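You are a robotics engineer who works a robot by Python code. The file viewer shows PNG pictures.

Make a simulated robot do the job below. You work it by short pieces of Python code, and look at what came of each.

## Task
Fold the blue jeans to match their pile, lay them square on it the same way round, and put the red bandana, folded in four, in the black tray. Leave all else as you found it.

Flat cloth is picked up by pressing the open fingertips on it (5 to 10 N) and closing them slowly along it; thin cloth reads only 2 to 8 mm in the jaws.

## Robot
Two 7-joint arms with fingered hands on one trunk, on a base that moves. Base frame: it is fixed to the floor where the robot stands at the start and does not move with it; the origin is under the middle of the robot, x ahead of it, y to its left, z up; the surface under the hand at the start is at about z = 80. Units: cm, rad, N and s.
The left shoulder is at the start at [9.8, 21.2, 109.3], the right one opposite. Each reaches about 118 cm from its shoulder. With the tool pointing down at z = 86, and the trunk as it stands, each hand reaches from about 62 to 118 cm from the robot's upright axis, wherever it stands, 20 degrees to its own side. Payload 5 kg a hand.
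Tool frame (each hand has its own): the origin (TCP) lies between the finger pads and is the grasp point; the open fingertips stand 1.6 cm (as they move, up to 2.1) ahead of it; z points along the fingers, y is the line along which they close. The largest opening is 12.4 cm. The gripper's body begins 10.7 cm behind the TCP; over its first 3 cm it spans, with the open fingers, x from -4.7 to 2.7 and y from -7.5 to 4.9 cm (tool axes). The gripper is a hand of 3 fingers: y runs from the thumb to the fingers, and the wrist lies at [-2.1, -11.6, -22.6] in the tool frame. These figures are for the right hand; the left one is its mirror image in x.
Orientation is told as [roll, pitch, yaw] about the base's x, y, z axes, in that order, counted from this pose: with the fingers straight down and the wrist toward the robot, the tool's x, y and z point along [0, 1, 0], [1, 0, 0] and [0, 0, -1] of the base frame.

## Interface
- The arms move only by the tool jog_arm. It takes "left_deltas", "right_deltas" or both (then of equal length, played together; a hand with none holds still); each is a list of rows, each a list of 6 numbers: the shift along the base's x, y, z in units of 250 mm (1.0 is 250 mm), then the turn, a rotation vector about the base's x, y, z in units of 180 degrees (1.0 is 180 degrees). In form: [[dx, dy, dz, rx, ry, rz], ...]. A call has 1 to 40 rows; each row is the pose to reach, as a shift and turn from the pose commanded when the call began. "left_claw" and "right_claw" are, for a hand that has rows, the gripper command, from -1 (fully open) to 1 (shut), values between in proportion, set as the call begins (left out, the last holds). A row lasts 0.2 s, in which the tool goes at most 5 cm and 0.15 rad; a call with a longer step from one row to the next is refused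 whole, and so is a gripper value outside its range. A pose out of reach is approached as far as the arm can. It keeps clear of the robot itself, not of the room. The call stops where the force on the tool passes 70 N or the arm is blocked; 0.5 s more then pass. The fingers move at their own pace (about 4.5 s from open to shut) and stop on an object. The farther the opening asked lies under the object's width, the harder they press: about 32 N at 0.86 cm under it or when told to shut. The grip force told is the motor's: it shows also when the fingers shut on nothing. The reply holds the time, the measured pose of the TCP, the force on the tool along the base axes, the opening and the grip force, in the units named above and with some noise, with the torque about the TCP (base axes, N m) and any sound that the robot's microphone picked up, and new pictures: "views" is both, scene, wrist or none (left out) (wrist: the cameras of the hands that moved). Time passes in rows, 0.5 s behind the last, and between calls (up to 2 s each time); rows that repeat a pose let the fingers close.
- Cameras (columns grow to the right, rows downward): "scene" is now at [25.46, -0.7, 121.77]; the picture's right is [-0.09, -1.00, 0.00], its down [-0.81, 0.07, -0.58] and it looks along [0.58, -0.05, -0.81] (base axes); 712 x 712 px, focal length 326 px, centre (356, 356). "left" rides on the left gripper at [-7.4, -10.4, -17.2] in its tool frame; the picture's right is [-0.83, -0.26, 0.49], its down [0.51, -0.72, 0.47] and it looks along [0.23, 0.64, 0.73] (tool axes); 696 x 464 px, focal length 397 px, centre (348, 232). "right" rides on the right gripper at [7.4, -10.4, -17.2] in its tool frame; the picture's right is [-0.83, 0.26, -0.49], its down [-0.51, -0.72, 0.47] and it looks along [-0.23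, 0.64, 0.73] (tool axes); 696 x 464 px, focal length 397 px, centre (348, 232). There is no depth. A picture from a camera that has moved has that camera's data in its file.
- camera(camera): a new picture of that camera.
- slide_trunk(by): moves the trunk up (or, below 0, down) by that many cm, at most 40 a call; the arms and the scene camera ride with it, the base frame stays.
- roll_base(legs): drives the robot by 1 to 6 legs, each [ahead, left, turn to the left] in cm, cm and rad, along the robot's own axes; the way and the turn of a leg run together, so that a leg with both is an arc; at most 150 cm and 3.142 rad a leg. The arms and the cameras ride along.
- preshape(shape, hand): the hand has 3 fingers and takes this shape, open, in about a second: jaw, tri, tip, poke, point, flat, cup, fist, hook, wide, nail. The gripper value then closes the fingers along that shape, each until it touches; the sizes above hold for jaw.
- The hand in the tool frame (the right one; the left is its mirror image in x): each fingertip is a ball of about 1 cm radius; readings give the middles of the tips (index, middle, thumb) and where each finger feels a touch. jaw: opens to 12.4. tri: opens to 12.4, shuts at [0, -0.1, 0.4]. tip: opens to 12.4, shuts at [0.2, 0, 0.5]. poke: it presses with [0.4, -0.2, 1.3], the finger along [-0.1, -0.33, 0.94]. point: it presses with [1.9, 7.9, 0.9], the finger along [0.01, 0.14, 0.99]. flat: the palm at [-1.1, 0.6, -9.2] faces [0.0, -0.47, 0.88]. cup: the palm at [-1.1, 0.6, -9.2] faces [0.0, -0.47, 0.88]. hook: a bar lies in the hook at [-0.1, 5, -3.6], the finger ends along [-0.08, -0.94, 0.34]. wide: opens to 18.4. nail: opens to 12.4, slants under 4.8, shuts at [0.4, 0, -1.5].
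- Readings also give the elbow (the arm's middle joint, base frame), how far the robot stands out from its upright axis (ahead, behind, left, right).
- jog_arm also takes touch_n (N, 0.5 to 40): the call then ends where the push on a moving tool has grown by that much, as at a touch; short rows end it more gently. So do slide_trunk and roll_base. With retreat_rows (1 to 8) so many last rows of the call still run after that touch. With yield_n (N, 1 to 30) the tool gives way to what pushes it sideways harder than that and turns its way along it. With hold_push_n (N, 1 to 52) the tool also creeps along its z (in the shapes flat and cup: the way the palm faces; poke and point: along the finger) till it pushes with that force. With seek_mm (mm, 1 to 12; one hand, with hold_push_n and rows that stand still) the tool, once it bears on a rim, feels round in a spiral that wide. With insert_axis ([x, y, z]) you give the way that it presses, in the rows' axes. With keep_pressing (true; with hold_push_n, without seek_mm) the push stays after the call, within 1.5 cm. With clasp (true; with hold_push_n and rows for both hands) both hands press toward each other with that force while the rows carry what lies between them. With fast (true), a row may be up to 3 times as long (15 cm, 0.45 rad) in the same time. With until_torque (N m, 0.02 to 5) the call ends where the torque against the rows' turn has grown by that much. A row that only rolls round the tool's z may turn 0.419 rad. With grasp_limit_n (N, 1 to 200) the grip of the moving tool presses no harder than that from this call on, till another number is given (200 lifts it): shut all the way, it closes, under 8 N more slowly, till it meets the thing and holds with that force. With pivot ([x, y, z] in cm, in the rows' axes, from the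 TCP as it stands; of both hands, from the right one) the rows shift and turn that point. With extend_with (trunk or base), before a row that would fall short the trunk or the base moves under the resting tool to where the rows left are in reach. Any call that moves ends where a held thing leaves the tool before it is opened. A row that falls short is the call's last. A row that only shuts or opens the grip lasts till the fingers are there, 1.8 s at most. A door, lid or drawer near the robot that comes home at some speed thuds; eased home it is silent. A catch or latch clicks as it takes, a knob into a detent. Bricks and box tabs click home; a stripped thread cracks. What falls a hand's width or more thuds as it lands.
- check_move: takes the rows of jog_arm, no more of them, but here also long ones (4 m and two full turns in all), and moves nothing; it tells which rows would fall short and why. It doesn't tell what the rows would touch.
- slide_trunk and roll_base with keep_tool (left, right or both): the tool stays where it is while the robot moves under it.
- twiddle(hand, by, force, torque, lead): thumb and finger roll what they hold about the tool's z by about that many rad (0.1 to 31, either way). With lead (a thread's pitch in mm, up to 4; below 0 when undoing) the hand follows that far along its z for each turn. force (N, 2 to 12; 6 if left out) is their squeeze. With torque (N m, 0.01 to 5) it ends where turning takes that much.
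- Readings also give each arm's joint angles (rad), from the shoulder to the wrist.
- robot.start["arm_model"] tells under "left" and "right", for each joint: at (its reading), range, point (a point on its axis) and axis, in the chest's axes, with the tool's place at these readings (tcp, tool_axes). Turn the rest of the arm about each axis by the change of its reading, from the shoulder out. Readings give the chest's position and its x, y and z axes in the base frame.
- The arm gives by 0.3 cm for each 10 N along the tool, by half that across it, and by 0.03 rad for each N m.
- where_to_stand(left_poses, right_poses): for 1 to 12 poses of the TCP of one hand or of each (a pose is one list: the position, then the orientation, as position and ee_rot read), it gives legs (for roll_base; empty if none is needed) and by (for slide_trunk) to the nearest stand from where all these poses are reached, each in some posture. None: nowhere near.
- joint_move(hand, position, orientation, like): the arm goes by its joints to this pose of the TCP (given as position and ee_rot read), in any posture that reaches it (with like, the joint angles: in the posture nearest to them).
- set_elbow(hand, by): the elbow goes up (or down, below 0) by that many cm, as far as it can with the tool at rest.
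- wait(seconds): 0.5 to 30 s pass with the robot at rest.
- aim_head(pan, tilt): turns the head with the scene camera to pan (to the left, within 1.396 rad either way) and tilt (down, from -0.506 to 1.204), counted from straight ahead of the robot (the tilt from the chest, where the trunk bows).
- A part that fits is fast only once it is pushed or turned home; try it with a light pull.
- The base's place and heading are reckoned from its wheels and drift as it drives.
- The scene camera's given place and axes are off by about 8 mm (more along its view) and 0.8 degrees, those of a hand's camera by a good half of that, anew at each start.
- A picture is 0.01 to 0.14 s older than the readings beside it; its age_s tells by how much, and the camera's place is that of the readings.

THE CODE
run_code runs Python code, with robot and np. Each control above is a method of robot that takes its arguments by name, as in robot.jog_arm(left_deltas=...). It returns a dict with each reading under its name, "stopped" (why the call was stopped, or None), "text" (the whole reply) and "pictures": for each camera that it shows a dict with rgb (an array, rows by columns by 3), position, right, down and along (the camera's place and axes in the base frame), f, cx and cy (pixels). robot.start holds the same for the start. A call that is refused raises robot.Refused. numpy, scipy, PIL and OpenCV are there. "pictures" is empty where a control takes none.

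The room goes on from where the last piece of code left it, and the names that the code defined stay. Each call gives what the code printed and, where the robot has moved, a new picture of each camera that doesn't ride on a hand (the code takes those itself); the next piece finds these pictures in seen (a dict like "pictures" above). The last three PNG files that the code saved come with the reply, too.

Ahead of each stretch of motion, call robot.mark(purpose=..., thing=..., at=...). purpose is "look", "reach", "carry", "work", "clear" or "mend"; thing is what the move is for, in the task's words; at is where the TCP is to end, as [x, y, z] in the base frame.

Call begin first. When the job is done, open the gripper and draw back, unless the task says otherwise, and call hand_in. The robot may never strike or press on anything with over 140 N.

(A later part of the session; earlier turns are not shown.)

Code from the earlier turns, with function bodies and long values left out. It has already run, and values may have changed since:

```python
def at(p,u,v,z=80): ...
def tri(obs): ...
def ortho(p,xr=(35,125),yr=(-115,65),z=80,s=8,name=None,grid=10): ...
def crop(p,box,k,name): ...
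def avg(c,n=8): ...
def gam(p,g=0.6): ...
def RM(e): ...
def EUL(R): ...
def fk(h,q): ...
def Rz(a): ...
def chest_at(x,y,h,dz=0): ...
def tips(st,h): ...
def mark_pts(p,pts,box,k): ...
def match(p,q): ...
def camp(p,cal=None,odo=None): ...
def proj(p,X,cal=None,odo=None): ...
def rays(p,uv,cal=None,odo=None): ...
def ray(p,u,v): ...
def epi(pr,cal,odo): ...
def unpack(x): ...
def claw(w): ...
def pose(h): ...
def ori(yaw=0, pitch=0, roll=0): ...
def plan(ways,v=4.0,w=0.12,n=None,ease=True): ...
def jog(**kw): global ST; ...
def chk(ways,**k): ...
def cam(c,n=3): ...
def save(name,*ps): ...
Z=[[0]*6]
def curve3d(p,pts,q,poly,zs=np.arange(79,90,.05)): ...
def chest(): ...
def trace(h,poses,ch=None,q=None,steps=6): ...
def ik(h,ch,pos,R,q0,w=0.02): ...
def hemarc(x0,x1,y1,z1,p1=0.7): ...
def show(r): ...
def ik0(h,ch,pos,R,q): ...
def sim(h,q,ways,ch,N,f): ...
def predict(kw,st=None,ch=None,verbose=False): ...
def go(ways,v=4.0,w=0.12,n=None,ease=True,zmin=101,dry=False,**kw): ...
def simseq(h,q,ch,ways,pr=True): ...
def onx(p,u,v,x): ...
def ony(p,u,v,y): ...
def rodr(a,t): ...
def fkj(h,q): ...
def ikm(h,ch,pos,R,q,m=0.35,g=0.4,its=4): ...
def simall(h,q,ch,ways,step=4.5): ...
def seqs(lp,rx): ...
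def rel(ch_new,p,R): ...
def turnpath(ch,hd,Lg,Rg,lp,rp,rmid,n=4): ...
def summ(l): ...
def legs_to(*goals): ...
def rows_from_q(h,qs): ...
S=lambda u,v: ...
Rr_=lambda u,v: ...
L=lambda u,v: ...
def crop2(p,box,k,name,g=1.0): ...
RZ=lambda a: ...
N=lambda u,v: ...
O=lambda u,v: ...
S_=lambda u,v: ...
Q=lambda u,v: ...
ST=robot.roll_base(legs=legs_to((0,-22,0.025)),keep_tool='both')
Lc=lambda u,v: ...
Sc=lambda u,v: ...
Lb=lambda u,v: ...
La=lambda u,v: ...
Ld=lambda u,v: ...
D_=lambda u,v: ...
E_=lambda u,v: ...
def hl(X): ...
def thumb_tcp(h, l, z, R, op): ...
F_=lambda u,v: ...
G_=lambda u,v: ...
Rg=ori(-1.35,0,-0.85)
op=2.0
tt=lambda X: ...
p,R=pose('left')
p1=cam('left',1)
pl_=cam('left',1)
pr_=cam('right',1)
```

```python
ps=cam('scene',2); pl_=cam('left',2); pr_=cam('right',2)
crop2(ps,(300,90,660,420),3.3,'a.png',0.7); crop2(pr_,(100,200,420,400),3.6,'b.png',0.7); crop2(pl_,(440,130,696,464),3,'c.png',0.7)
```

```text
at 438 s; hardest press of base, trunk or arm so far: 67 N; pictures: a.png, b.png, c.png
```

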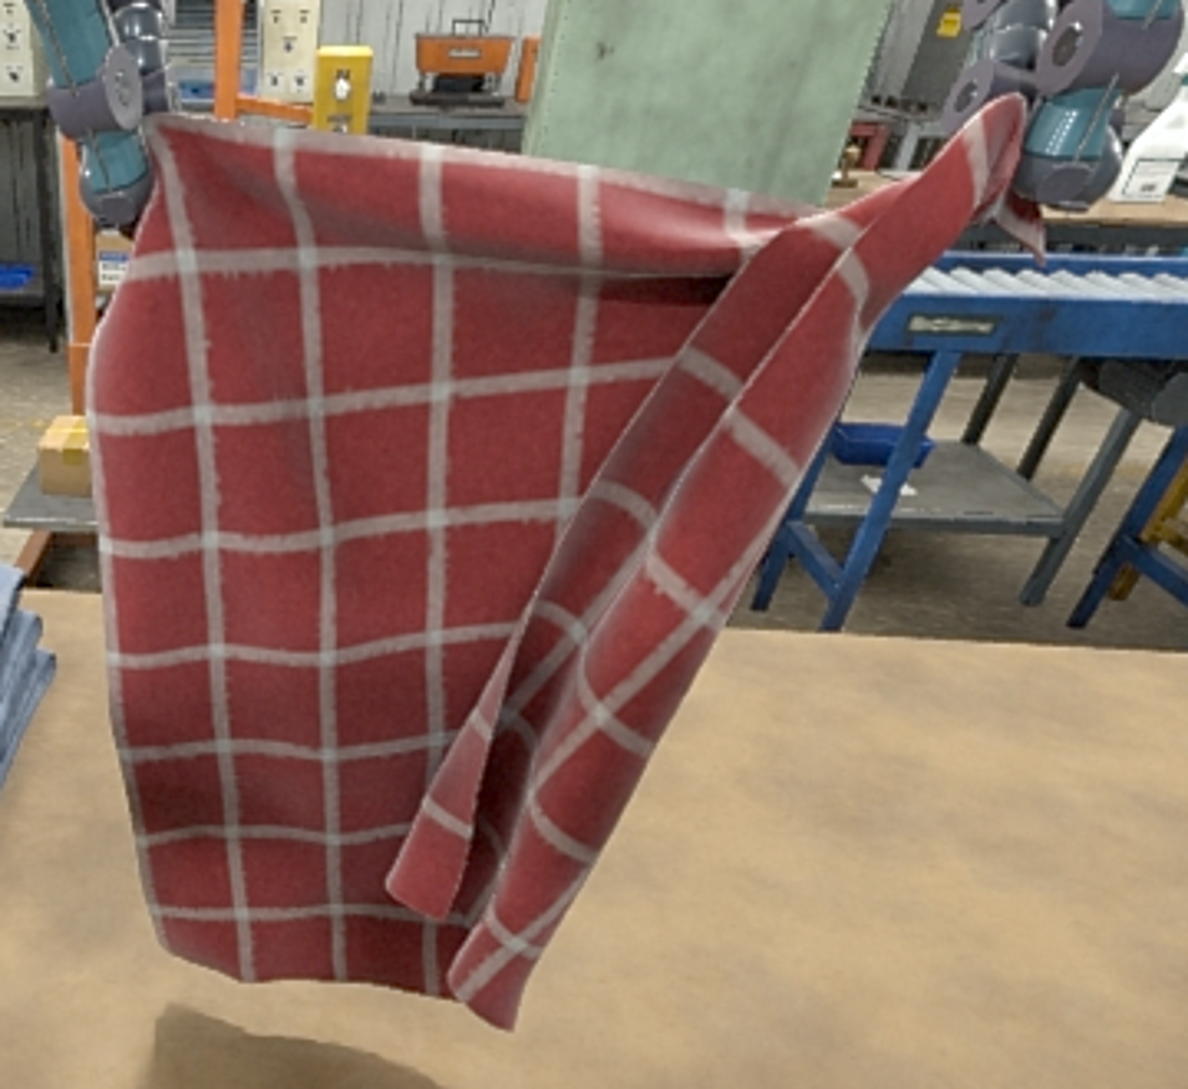

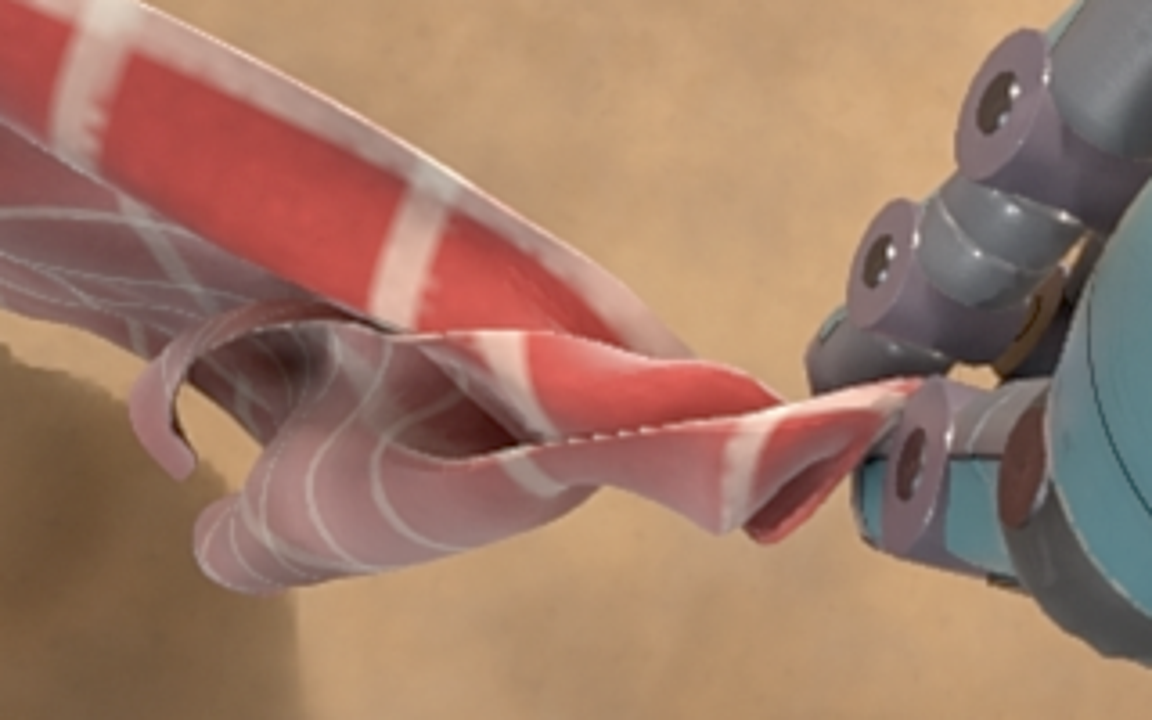

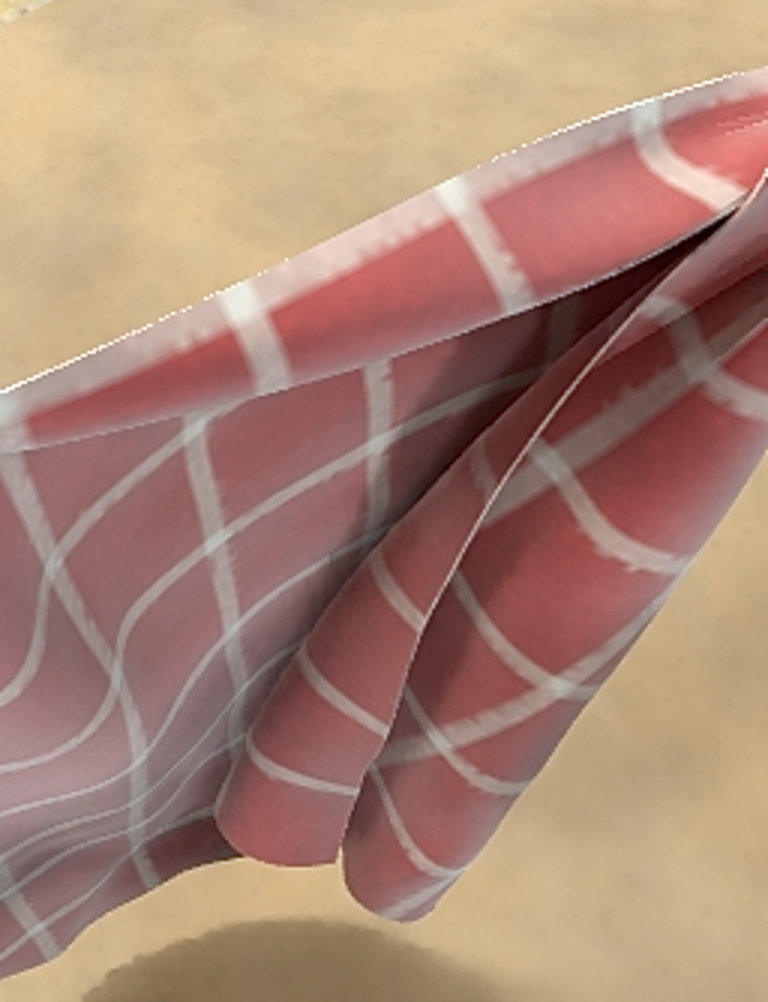

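```python
robot.mark(purpose="work",thing="red bandana (lay it out on the table)",at=[88,-39,84.5])
Lw=[((59,-12,118),ori(-0.15,0.1,-0.3)),((62,-12,110),ori(-0.15,0.2,-0.3)),((75,-11.5,96),ori(-0.15,0.3,-0.25)),((88,-11,84.5),ori(-0.15,0.4,-0.2))]
Rw_=[((59,-40.5,119),ori(0.3,0.0,0.1)),((62,-40.5,111),ori(0.5,-0.15,0.1)),((75,-40.3,96.5),ori(0.75,-0.45,0.05)),((88,-40,84.7),ori(0.85,-0.65,0))]
r=go(dict(left=Lw,right=Rw_),v=3.0,zmin=99)
ps=cam('scene',2); pl_=cam('left',2); pr_=cam('right',2)
save('b.png',pl_,pr_); ortho(ps,xr=(42,100),yr=(-55,0),z=80.5,s=16,name='a.png',grid=5);
```

```text
pred {'left': {'elmin': 109.8, 'elend': 109.8, 'wrist': 109.0, 'err': 0.0, 'margin': 0.31, 'q': [2.21, 0.55, -1.6, 1.3, 1.59, -1.25, 0.68]}, 'right': {'elmin': 97.0, 'elend': 97.0, 'wrist': 95.6, 'err': 0.0, 'margin': 0.2, 'q': [1.7, 1.01, -1.17, 1.65, 2.04, -0.36, -0.76]}}
Traceback (most recent call last):
  File "code155", line 5, in <module>
    r=go(dict(left=Lw,right=Rw_),v=3.0,zmin=99)
  File "code51", line 17, in go
    if min(x['elmin'] for x in pr.values())<zmin or max(x['err'] for x in pr.values())>0.7: raise RuntimeError('elbow low or path unsure')
                                                                                            ^^^^^^^^^^^^^^^^^^^^^^^^^^^^^^^^^^^^^^^^^^^^^^
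RuntimeError: elbow low or path unsure
at 438 s; hardest press of base, trunk or arm so far: 67 N; pictures: scene
```

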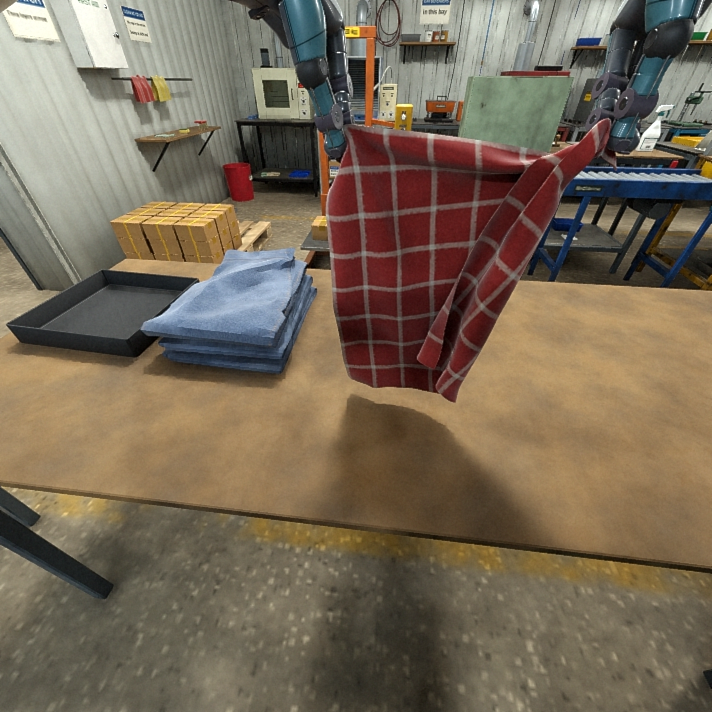

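```python
robot.mark(purpose="work",thing="red bandana (untwist, lay it out)",at=[60,-41,119])
r=go(dict(left=[((60,-11.8,118.5),ori(-0.15,0.1,-0.3))],right=[((60,-41,119),ori(1.7,-0.7,-0.5))]),w=0.12)
ps=cam('scene',1); pl_=cam('left',1); pr_=cam('right',1)
ps=cam('scene',2)
crop2(ps,(280,40,712,480),2.4,'a.png',0.7); save('b.png',pl_,pr_)
```

```text
pred {'left': {'elmin': 123.2, 'elend': 123.2, 'wrist': 139.5, 'err': 0.0, 'margin': 0.33, 'q': [2.62, 0.92, -1.32, 2.08, 1.73, -1.45, 1.19]}, 'right': {'elmin': 108.6, 'elend': 108.6, 'wrist': 127.5, 'err': 0.0, 'margin': 0.21, 'q': [1.93, 1.39, -0.84, 2.1, 2.6, -0.79, -1.12]}}
t 442.5 stopped: None
  left [59.97, -11.82, 118.48] [-0.297, 0.098, -0.148] F [-0.5, -0.3, -0.5] open 0.0 grip 17.8 elbow [36.7, 36.3, 123.9] q [2.655, 0.922, -1.36, 2.08, 1.74, -1.429, 1.19]
  right [60.04, -40.98, 118.98] [-0.503, -0.702, 1.702] F [0.4, 0.8, -0.9] open 0.0 grip 18.2 elbow [22.99, -88.71, 107.41] q [1.815, 1.372, -0.71, 2.098, 2.557, -0.801, -1.086]
at 444 s; hardest press of base, trunk or arm so far: 67 N; pictures: scene, a.png, b.png
```

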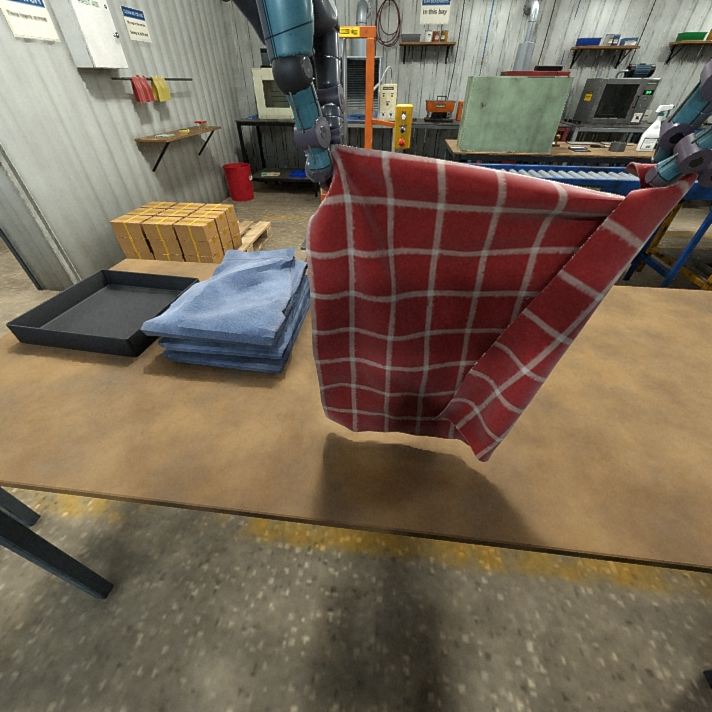

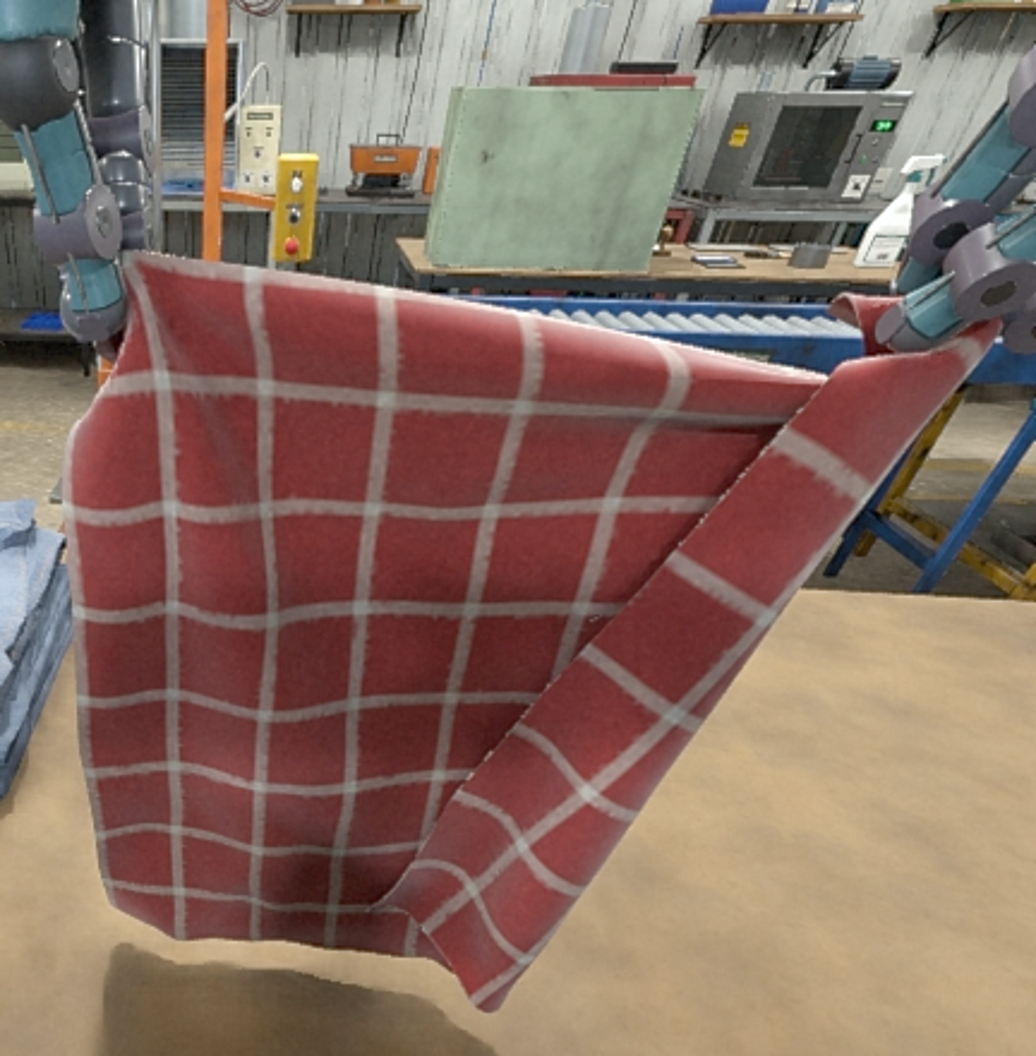

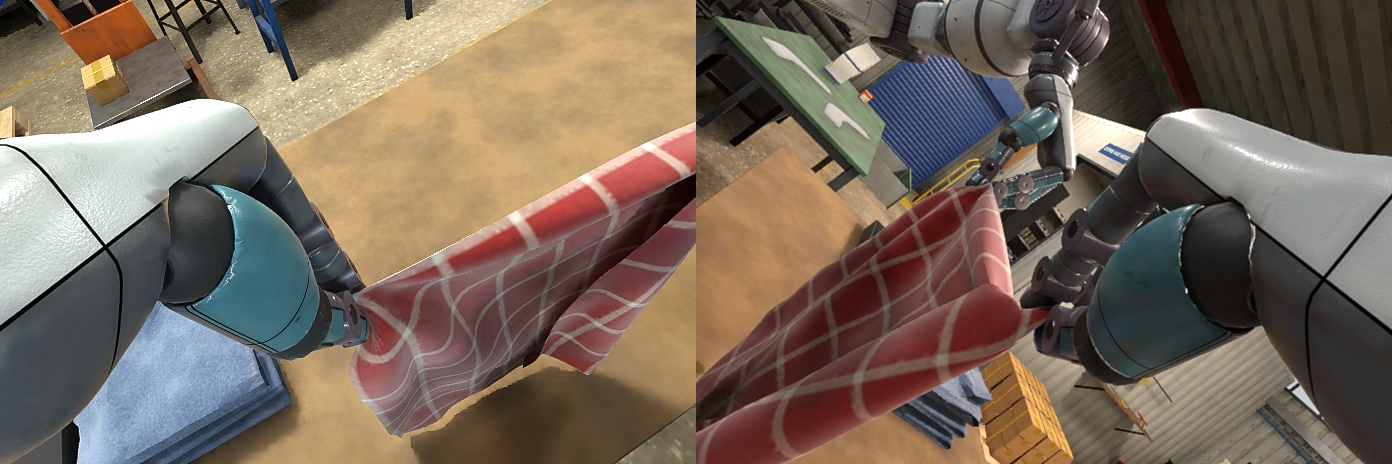

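```python
robot.mark(purpose="work",thing="red bandana (lay it out on the table)",at=[88,-40,84.7])
Lw=[((63,-12,110),ori(-0.15,0.2,-0.3)),((75.5,-11.5,96),ori(-0.15,0.3,-0.25)),((88,-11,84.5),ori(-0.15,0.4,-0.2))]
Rw_=[((63,-41,110.5),ori(1.5,-0.65,-0.35)),((75.5,-40.7,96.3),ori(1.3,-0.6,-0.1)),((88,-40.3,84.7),ori(1.1,-0.55,0.05))]
r=go(dict(left=Lw,right=Rw_),v=2.6,zmin=96)
ps=cam('scene',2); pl_=cam('left',2); pr_=cam('right',2)
save('b.png',pl_,pr_); ortho(ps,xr=(42,100),yr=(-55,0),z=80.5,s=16,name='a.png',grid=5);
```

```text
pred {'left': {'elmin': 109.8, 'elend': 109.8, 'wrist': 109.0, 'err': 0.0, 'margin': 0.33, 'q': [2.22, 0.55, -1.61, 1.3, 1.59, -1.25, 0.68]}, 'right': {'elmin': 95.5, 'elend': 95.5, 'wrist': 97.8, 'err': 0.0, 'margin': 0.32, 'q': [1.7, 0.9, -1.05, 1.43, 2.21, -0.81, -1.01]}}
Traceback (most recent call last):
  File "code157", line 5, in <module>
    r=go(dict(left=Lw,right=Rw_),v=2.6,zmin=96)
  File "code51", line 17, in go
    if min(x['elmin'] for x in pr.values())<zmin or max(x['err'] for x in pr.values())>0.7: raise RuntimeError('elbow low or path unsure')
                                                                                            ^^^^^^^^^^^^^^^^^^^^^^^^^^^^^^^^^^^^^^^^^^^^^^
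RuntimeError: elbow low or path unsure
at 444 s; hardest press of base, trunk or arm so far: 67 N; pictures: scene
```

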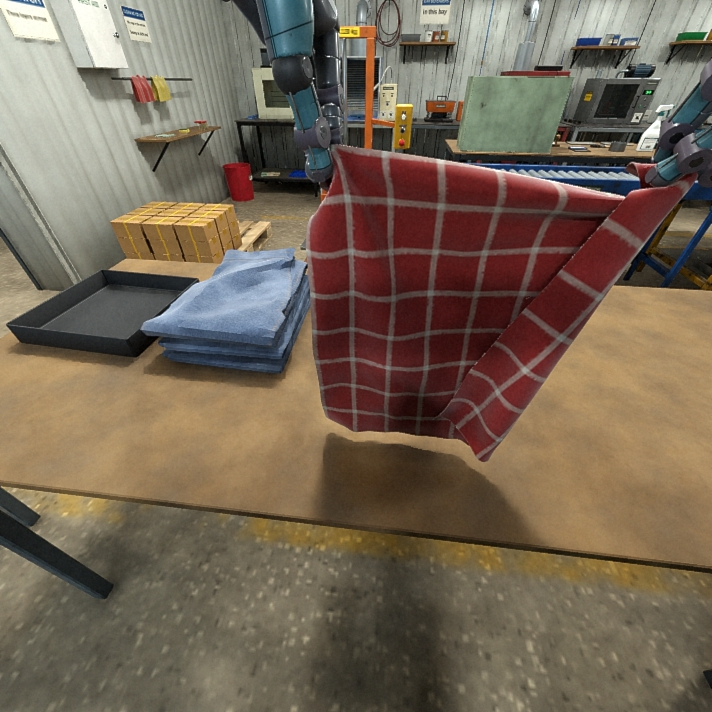

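```python
ST=robot.set_elbow(hand='right',by=9); show(ST)
Rw_=[((63,-41,110.5),ori(1.5,-0.6,-0.35)),((75.5,-40.7,96.3),ori(1.35,-0.5,-0.1)),((88,-40.3,84.5),ori(1.2,-0.45,0.05))]
r=go(dict(left=Lw,right=Rw_),v=2.6,zmin=97)
ps=cam('scene',2); pl_=cam('left',2); pr_=cam('right',2)
save('b.png',pl_,pr_); ortho(ps,xr=(42,100),yr=(-55,0),z=80.5,s=16,name='a.png',grid=5);
```

```text
t 447.4 stopped: None
  left [59.97, -11.82, 118.47] [-0.297, 0.098, -0.148] F [-0.8, -0.8, -1.0] open 0.0 grip 17.7 elbow [36.7, 36.29, 124.01] q [2.655, 0.922, -1.361, 2.08, 1.74, -1.428, 1.19]
  right [60.01, -40.99, 118.96] [-0.501, -0.702, 1.701] F [0.5, 0.6, -0.8] open 0.0 grip 18.3 elbow [21.41, -89.19, 110.68] q [2.185, 1.422, -1.129, 2.098, 2.676, -0.757, -1.192]
pred {'left': {'elmin': 109.9, 'elend': 109.9, 'wrist': 109.0, 'err': 0.0, 'margin': 0.33, 'q': [2.21, 0.55, -1.61, 1.3, 1.59, -1.25, 0.68]}, 'right': {'elmin': 101.7, 'elend': 101.7, 'wrist': 99.6, 'err': 0.0, 'margin': 0.21, 'q': [1.94, 0.89, -1.37, 1.35, 2.38, -0.87, -1.12]}}
t 452.1 stopped: None
  left [88.0, -10.97, 84.46] [-0.208, 0.405, -0.153] F [-0.3, -0.2, -0.9] open 0.0 grip 17.6 elbow [51.5, 22.61, 110.11] q [2.217, 0.55, -1.614, 1.295, 1.602, -1.243, 0.675]
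  right [88.04, -40.25, 84.45] [0.045, -0.445, 1.208] F [0.5, 0.4, -0.5] open 0.0 grip 18.4 elbow [42.8, -76.88, 102.22] q [1.957, 0.892, -1.396, 1.349, 2.393, -0.862, -1.136]
at 452 s; hardest press of base, trunk or arm so far: 67 N; pictures: scene, b.png, a.png
```

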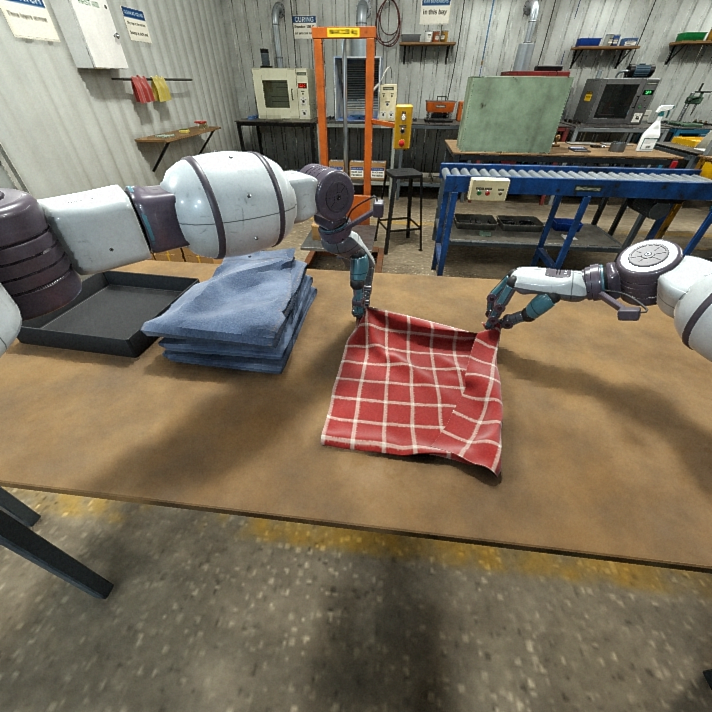

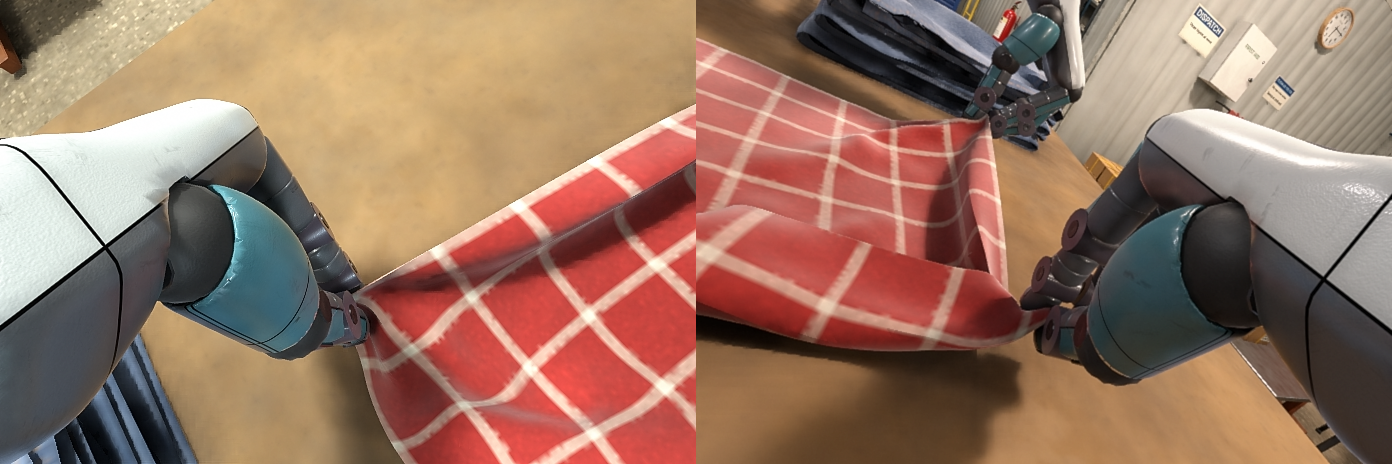

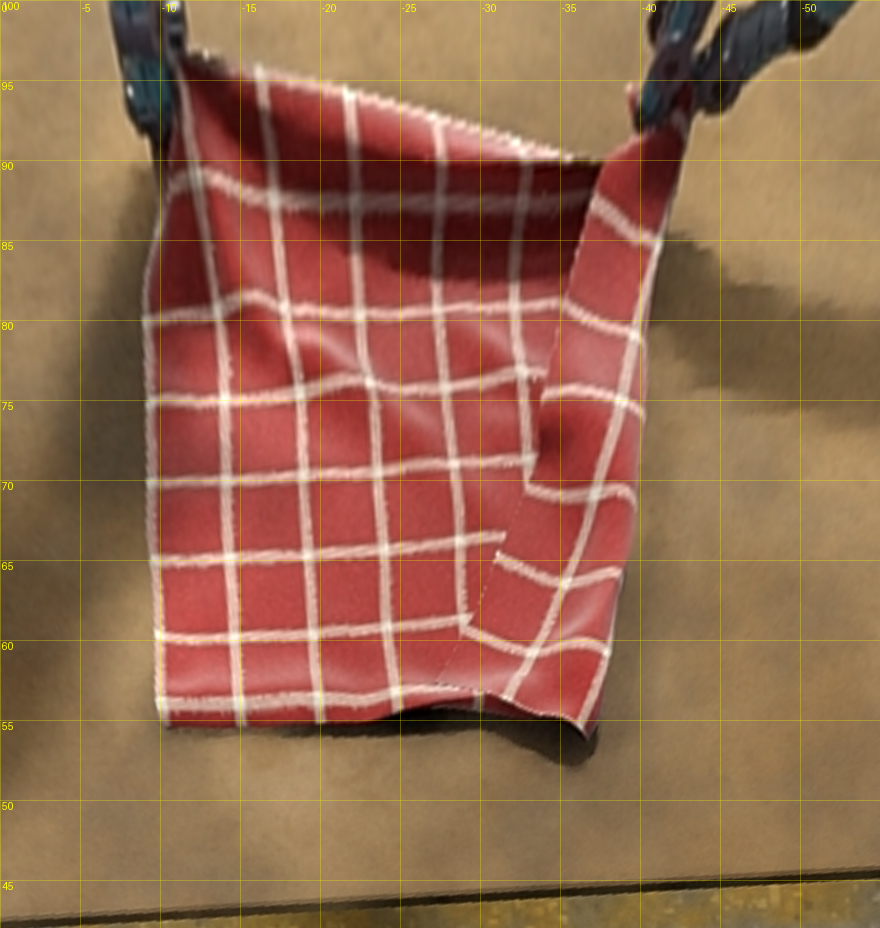

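```python
robot.mark(purpose="mend",thing="red bandana (let the twisted corner go)",at=[89,-47,90])
r=jog(right_deltas=Z*3,right_claw=claw(4.5))
r=go(dict(right=[((88.5,-43,86.5),ori(1.2,-0.45,0.05)),((89,-47,90),ori(1.2,-0.35,0.05))]),v=1.8)
ps=cam('scene',3); pl_=cam('left',2); pr_=cam('right',3)
save('b.png',pl_,pr_); crop2(ps,(400,290,560,420),7,'a.png',0.7)
```

```text
t 453.9 stopped: None
  left [87.98, -11.0, 84.48] [-0.206, 0.403, -0.153] F [-0.6, 0.0, -1.0] open 0.0 grip 17.7 elbow [51.5, 22.61, 110.11] q [2.217, 0.55, -1.616, 1.299, 1.6, -1.241, 0.677]
  right [87.99, -40.29, 84.49] [0.043, -0.445, 1.207] F [0.3, 0.0, -0.5] open 4.32 grip 0.0 elbow [42.8, -77.01, 102.21] q [1.957, 0.894, -1.396, 1.353, 2.393, -0.86, -1.136]
pred {'right': {'elmin': 102.3, 'elend': 106.1, 'wrist': 100.1, 'err': 0.0, 'margin': 0.45, 'q': [2.08, 0.91, -1.42, 1.26, 2.35, -1.03, -1.07]}}
t 455.9 stopped: None
  left [87.98, -11.01, 84.47] [-0.206, 0.403, -0.153] F [-0.5, -0.3, -0.9] open 0.0 grip 17.8 elbow [51.5, 22.59, 110.0] q [2.218, 0.55, -1.614, 1.299, 1.6, -1.243, 0.677]
  right [89.0, -46.99, 90.06] [0.056, -0.354, 1.199] F [0.3, 0.1, -0.4] open 4.32 grip 0.2 elbow [42.81, -77.61, 105.9] q [2.075, 0.913, -1.415, 1.255, 2.351, -1.038, -1.073]
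at 456 s; hardest press of base, trunk or arm so far: 67 N; pictures: scene, b.png, a.png
```

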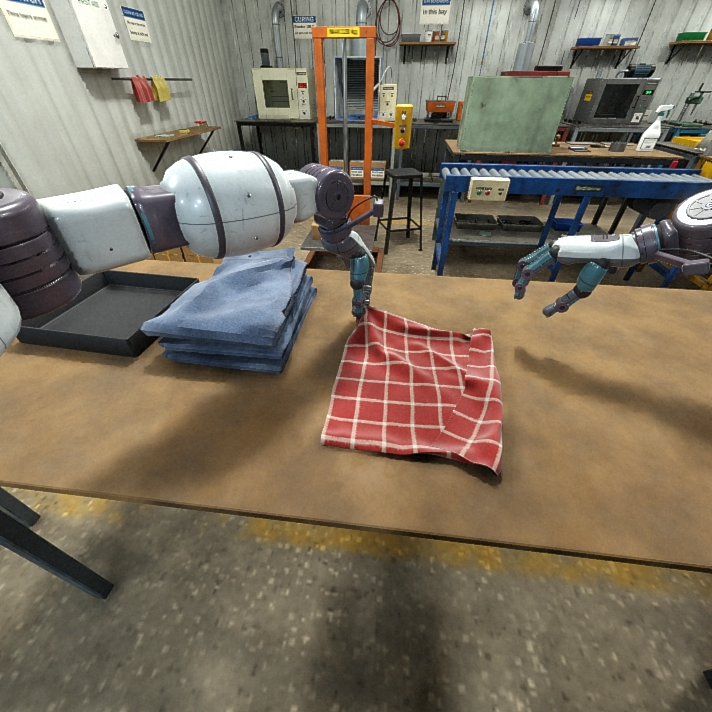

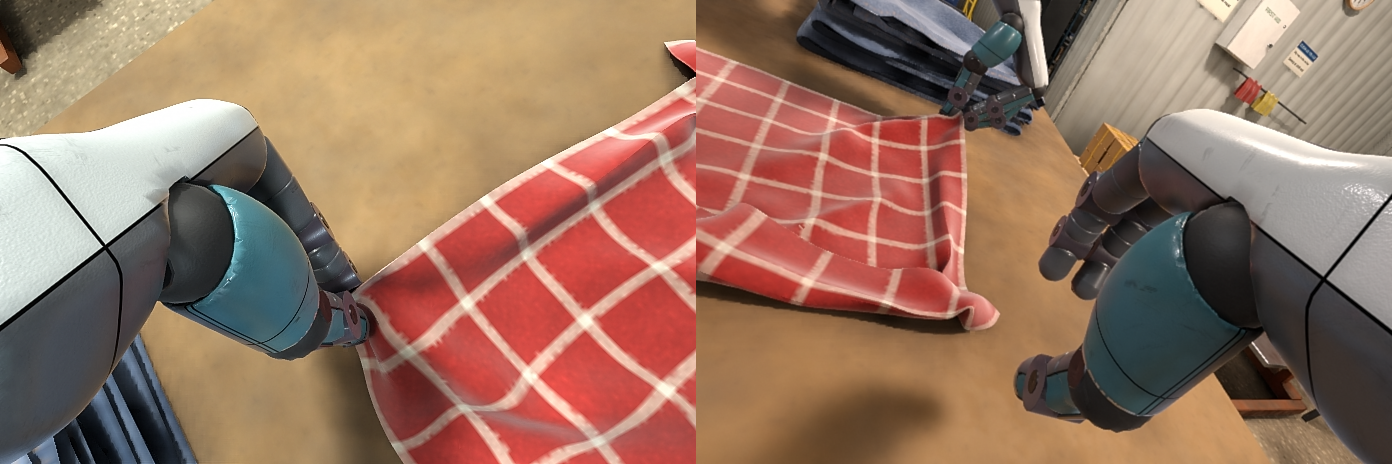

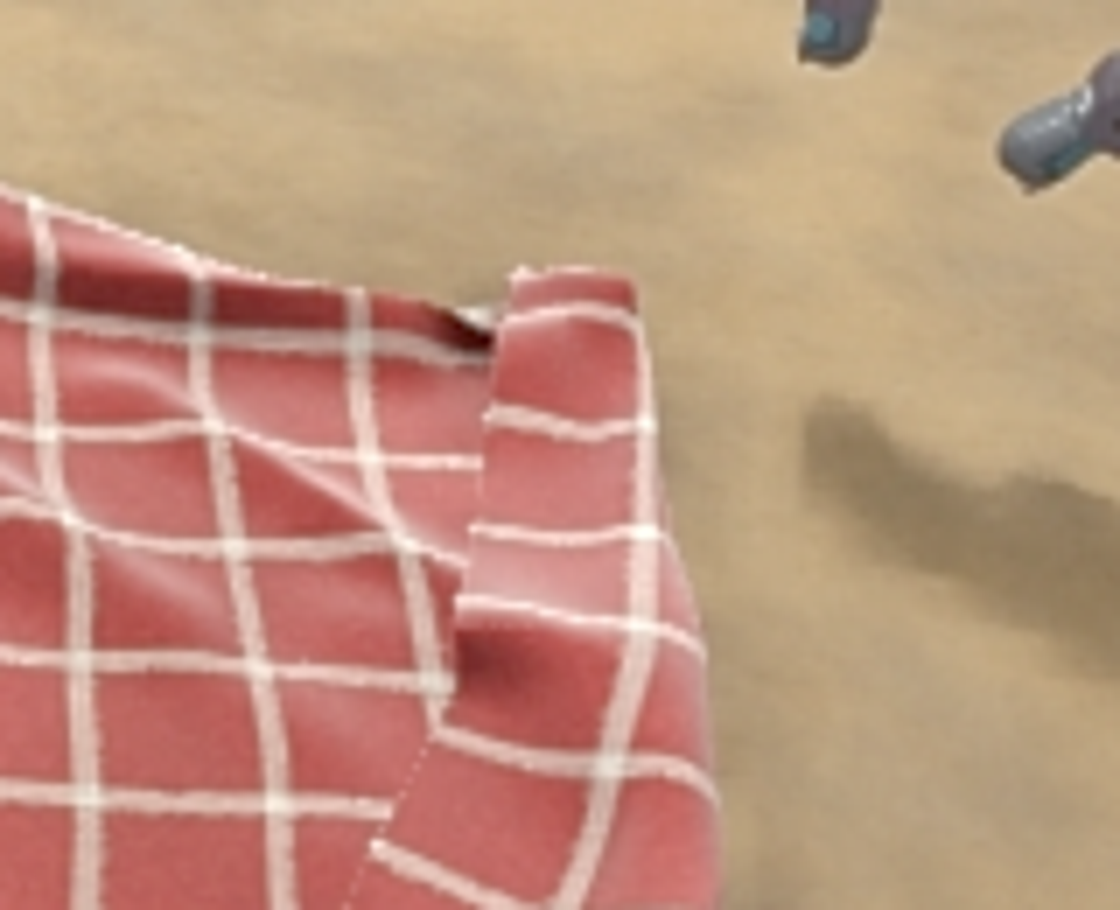

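```python
crop2(pr_,(130,220,330,350),6,'a.png',0.7); crop2(pl_,(596,10,696,130),8,'b.png',0.7)
S7_=lambda u,v:(ps,400+u/7,290+v/7)
print('C',tri([S7_(513,272),(pl_,665,42)]))
```

```text
C (array([ 92.34, -37.4 ,  79.96]), [array([ 1. , -0.8]), array([-3.1,  4.3])])
at 456 s; hardest press of base, trunk or arm so far: 67 N; pictures: a.png, b.png
```

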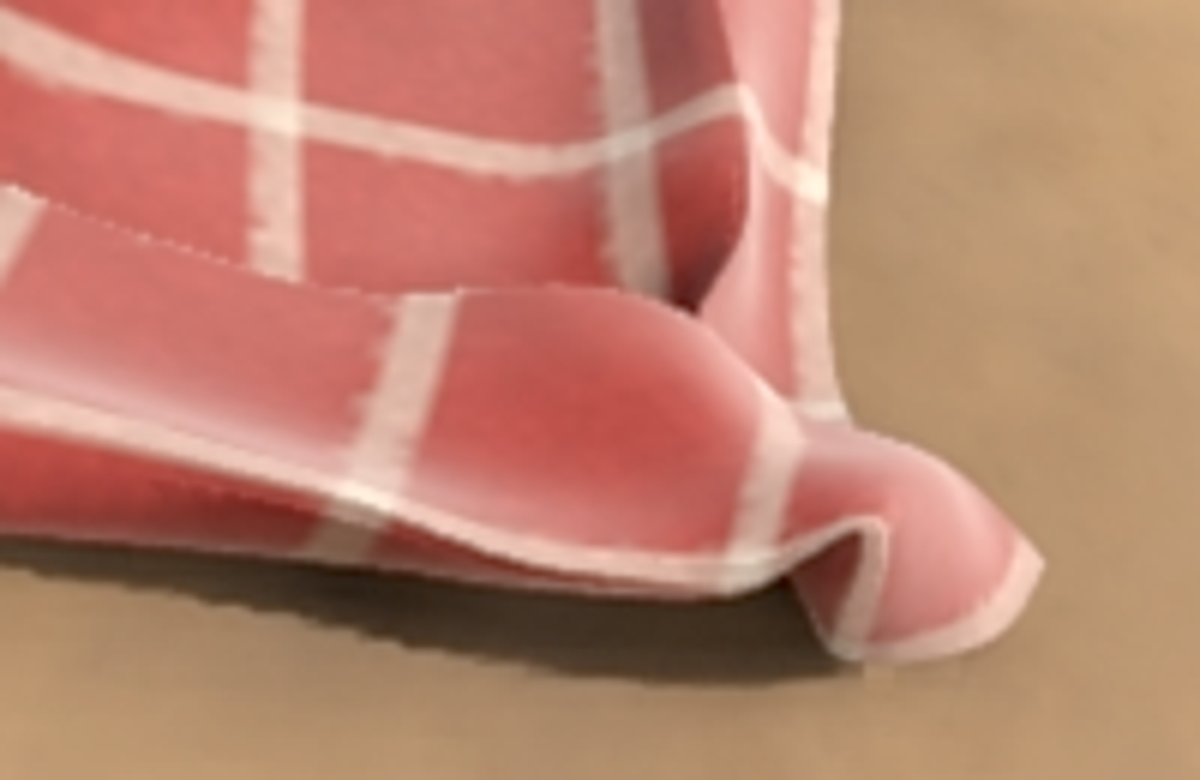

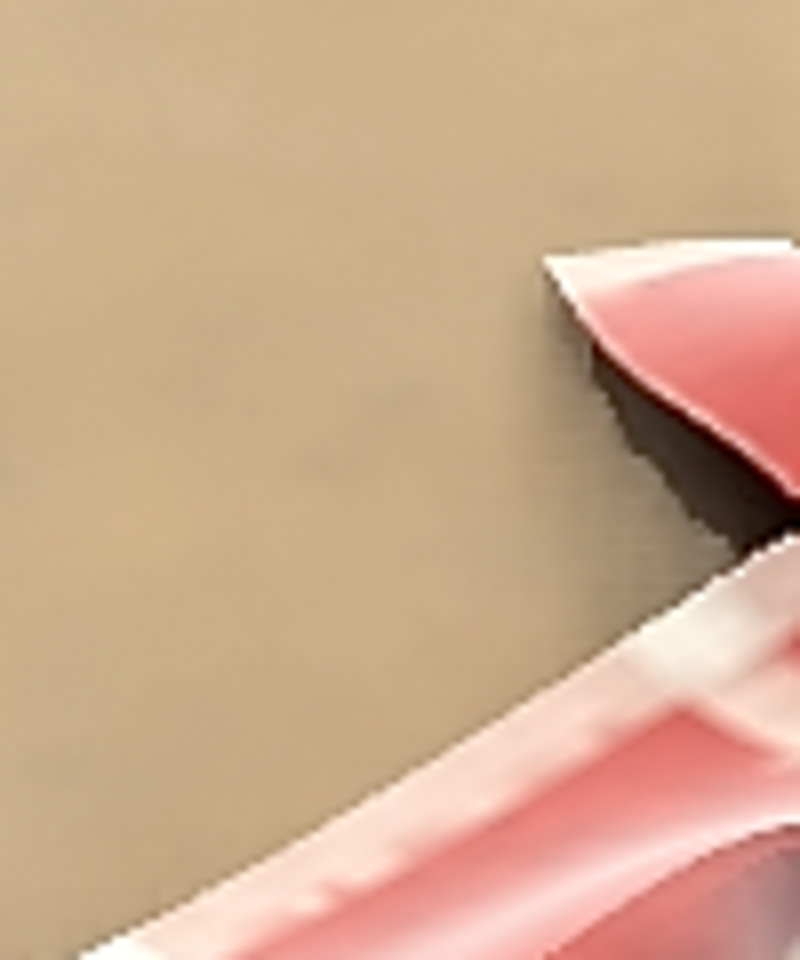

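```python
R6_=lambda u,v:(pr_,130+u/6,220+v/6)
for n,o in [('C',[S7_(513,272),R6_(1043,565)]),('s2',[S7_(487,412),R6_(432,292)]),('s3',[S7_(473,528),R6_(27,193)]),('s4',[S7_(458,602),(pr_,52,207)]),('x2',[S7_(645,425),R6_(368,498)]),('x1',[S7_(637,325),R6_(750,575)]),('ridge',[S7_(357,290),R6_(735,92)]),('m2',[S7_(368,458),R6_(277,112)]),('m1',[S7_(360,343),R6_(632,142)])]:
    X,res=tri(o); print(n,X.round(1),[r_.tolist() for r_ in res])
```

```text
C [ 92.6 -37.4  79.3] [[0.2, 0.8], [1.8, -1.5]]
s2 [ 83.4 -35.5  80.3] [[0.3, 0.7], [1.8, -1.4]]
s3 [ 78.6 -34.8  79.8] [[0.3, 0.5], [1.4, -1.0]]
s4 [ 73.1 -33.7  81.4] [[0.9, 1.6], [5.1, -2.8]]
x2 [ 82.6 -39.9  81.1] [[0.3, 0.7], [1.9, -1.5]]
x1 [ 87.2 -40.2  81.4] [[0.4, 1.1], [2.9, -2.5]]
ridge [ 87.2 -31.5  81.7] [[0.2, 0.7], [1.5, -1.1]]
m2 [ 81.4 -32.   79.6] [[0.3, 0.7], [1.8, -1.2]]
m1 [ 86.1 -31.8  80.5] [[0.2, 0.6], [1.3, -1.0]]
at 456 s; hardest press of base, trunk or arm so far: 67 N; pictures: none, as the robot has not moved
```

```python
robot.mark(purpose="mend",thing="red bandana (open the flap)",at=[91,-43.5,82.2])
Rs=ori(0.25)
r=go(dict(right=[((80,-35,88),ori(0.6,-0.1)),((73.6,-29.3,84),Rs),((73.4,-29.6,81.65),Rs)]),v=3,right_claw=claw(0.6))
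r=go(dict(right=[((73.4,-35.5,81.6),Rs),((74.5,-40,82.5),Rs),((78.5,-42.7,82.3),Rs),((85,-43,82.3),Rs),((91,-43.5,82.3),Rs)]),v=1.2)
ps=cam('scene',3); pl_=cam('left',2); pr_=cam('right',3)
save('b.png',pl_,pr_); ortho(ps,xr=(42,100),yr=(-55,0),z=80.2,s=16,name='a.png',grid=5);
```

```text
pred {'right': {'elmin': 106.3, 'elend': 115.1, 'wrist': 104.2, 'err': 0.0, 'margin': 0.45, 'q': [2.4, 0.81, -1.93, 2.07, 0.96, -1.03, 1.26]}}
t 459.1 stopped: None
  left [87.97, -11.0, 84.49] [-0.206, 0.402, -0.153] F [-0.6, -0.5, -0.6] open 0.0 grip 18.0 elbow [51.5, 22.59, 110.0] q [2.218, 0.55, -1.614, 1.299, 1.6, -1.243, 0.677]
  right [73.38, -29.61, 81.6] [-0.003, 0.0, 0.248] F [0.2, 0.0, -0.1] open 0.46 grip 0.0 elbow [45.89, -74.09, 114.7] q [2.386, 0.808, -1.915, 2.066, 0.96, -1.044, 1.25]
pred {'right': {'elmin': 114.2, 'elend': 114.2, 'wrist': 104.1, 'err': 0.0, 'margin': 0.43, 'q': [2.37, 0.82, -1.93, 1.56, 1.3, -0.8, 0.67]}}
t 465.2 stopped: None
  left [87.98, -11.0, 84.48] [-0.206, 0.403, -0.154] F [-0.8, -0.2, -1.0] open 0.0 grip 18.1 elbow [51.5, 22.59, 110.0] q [2.218, 0.55, -1.614, 1.299, 1.6, -1.243, 0.677]
  right [91.01, -43.44, 82.25] [0.005, 0.002, 0.25] F [0.3, -0.2, -0.2] open 0.46 grip 0.1 elbow [45.71, -74.39, 114.02] q [2.368, 0.819, -1.918, 1.557, 1.306, -0.799, 0.672]
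at 465 s; hardest press of base, trunk or arm so far: 67 N; pictures: scene, b.png, a.png
```

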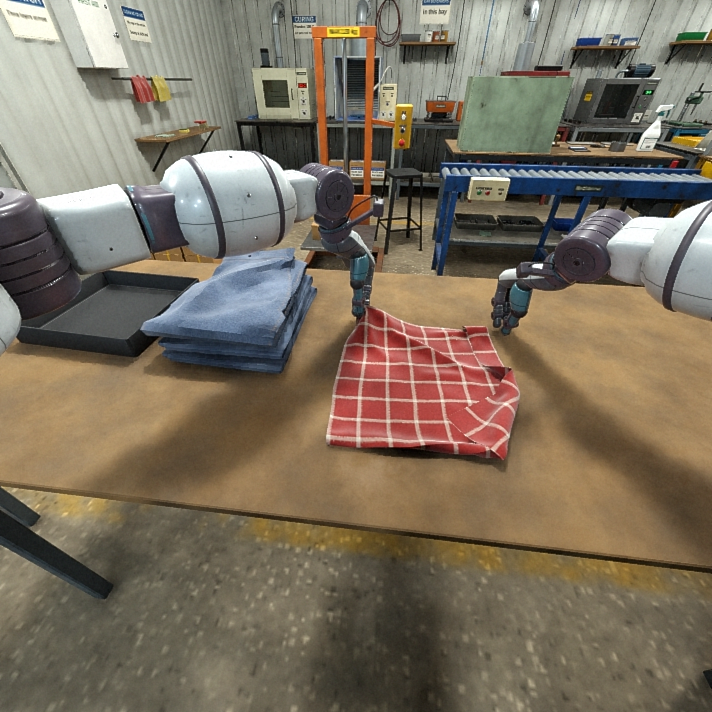

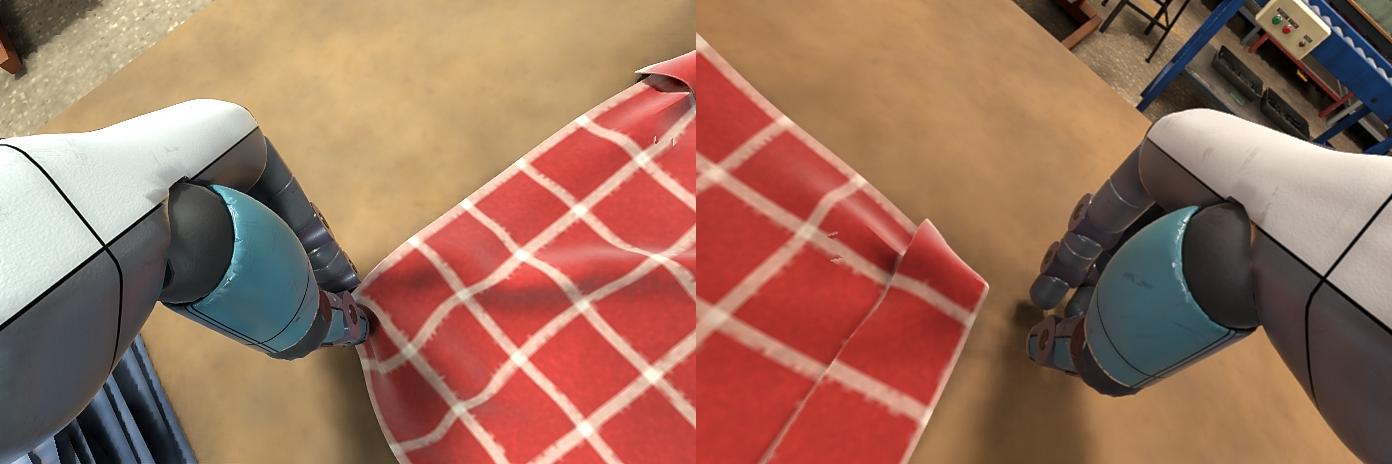

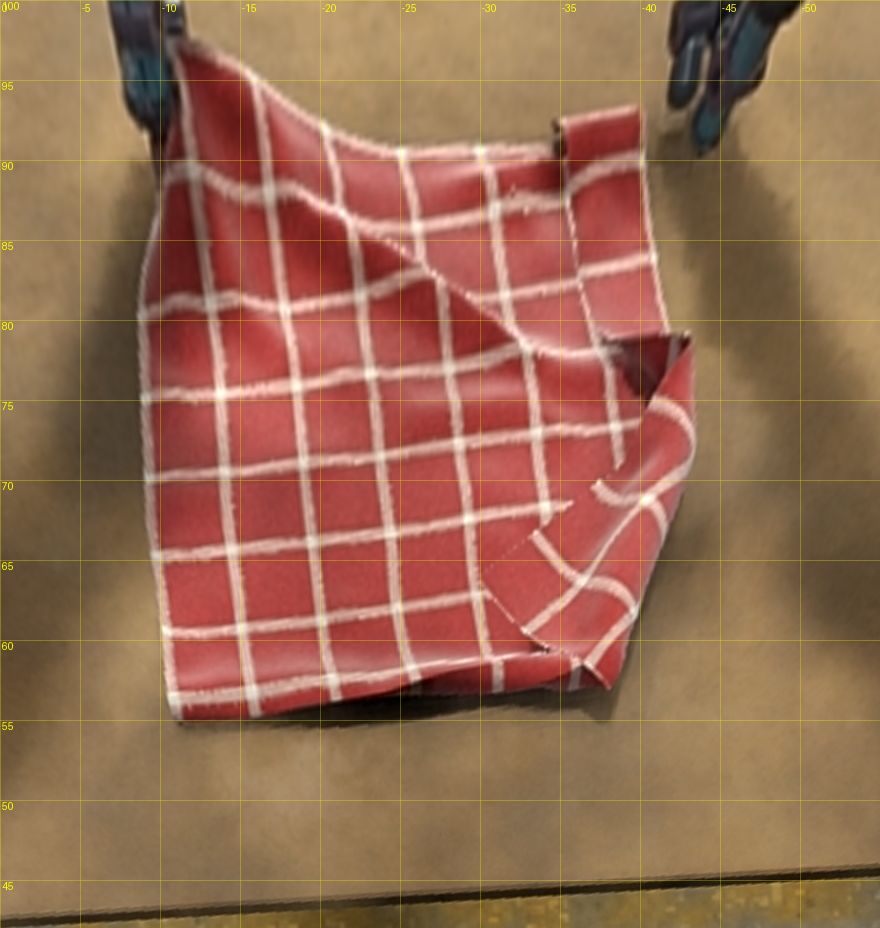

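```python
ps=cam('scene',6); pl_=cam('left',3); pr_=cam('right',3)
crop2(ps,(430,305,530,385),11,'a.png',0.7); crop2(pr_,(130,160,330,380),4.5,'b.png',0.7); crop2(pl_,(596,20,696,130),9,'c.png',0.7)
```

```text
at 465 s; hardest press of base, trunk or arm so far: 67 N; pictures: a.png, b.png, c.png
```

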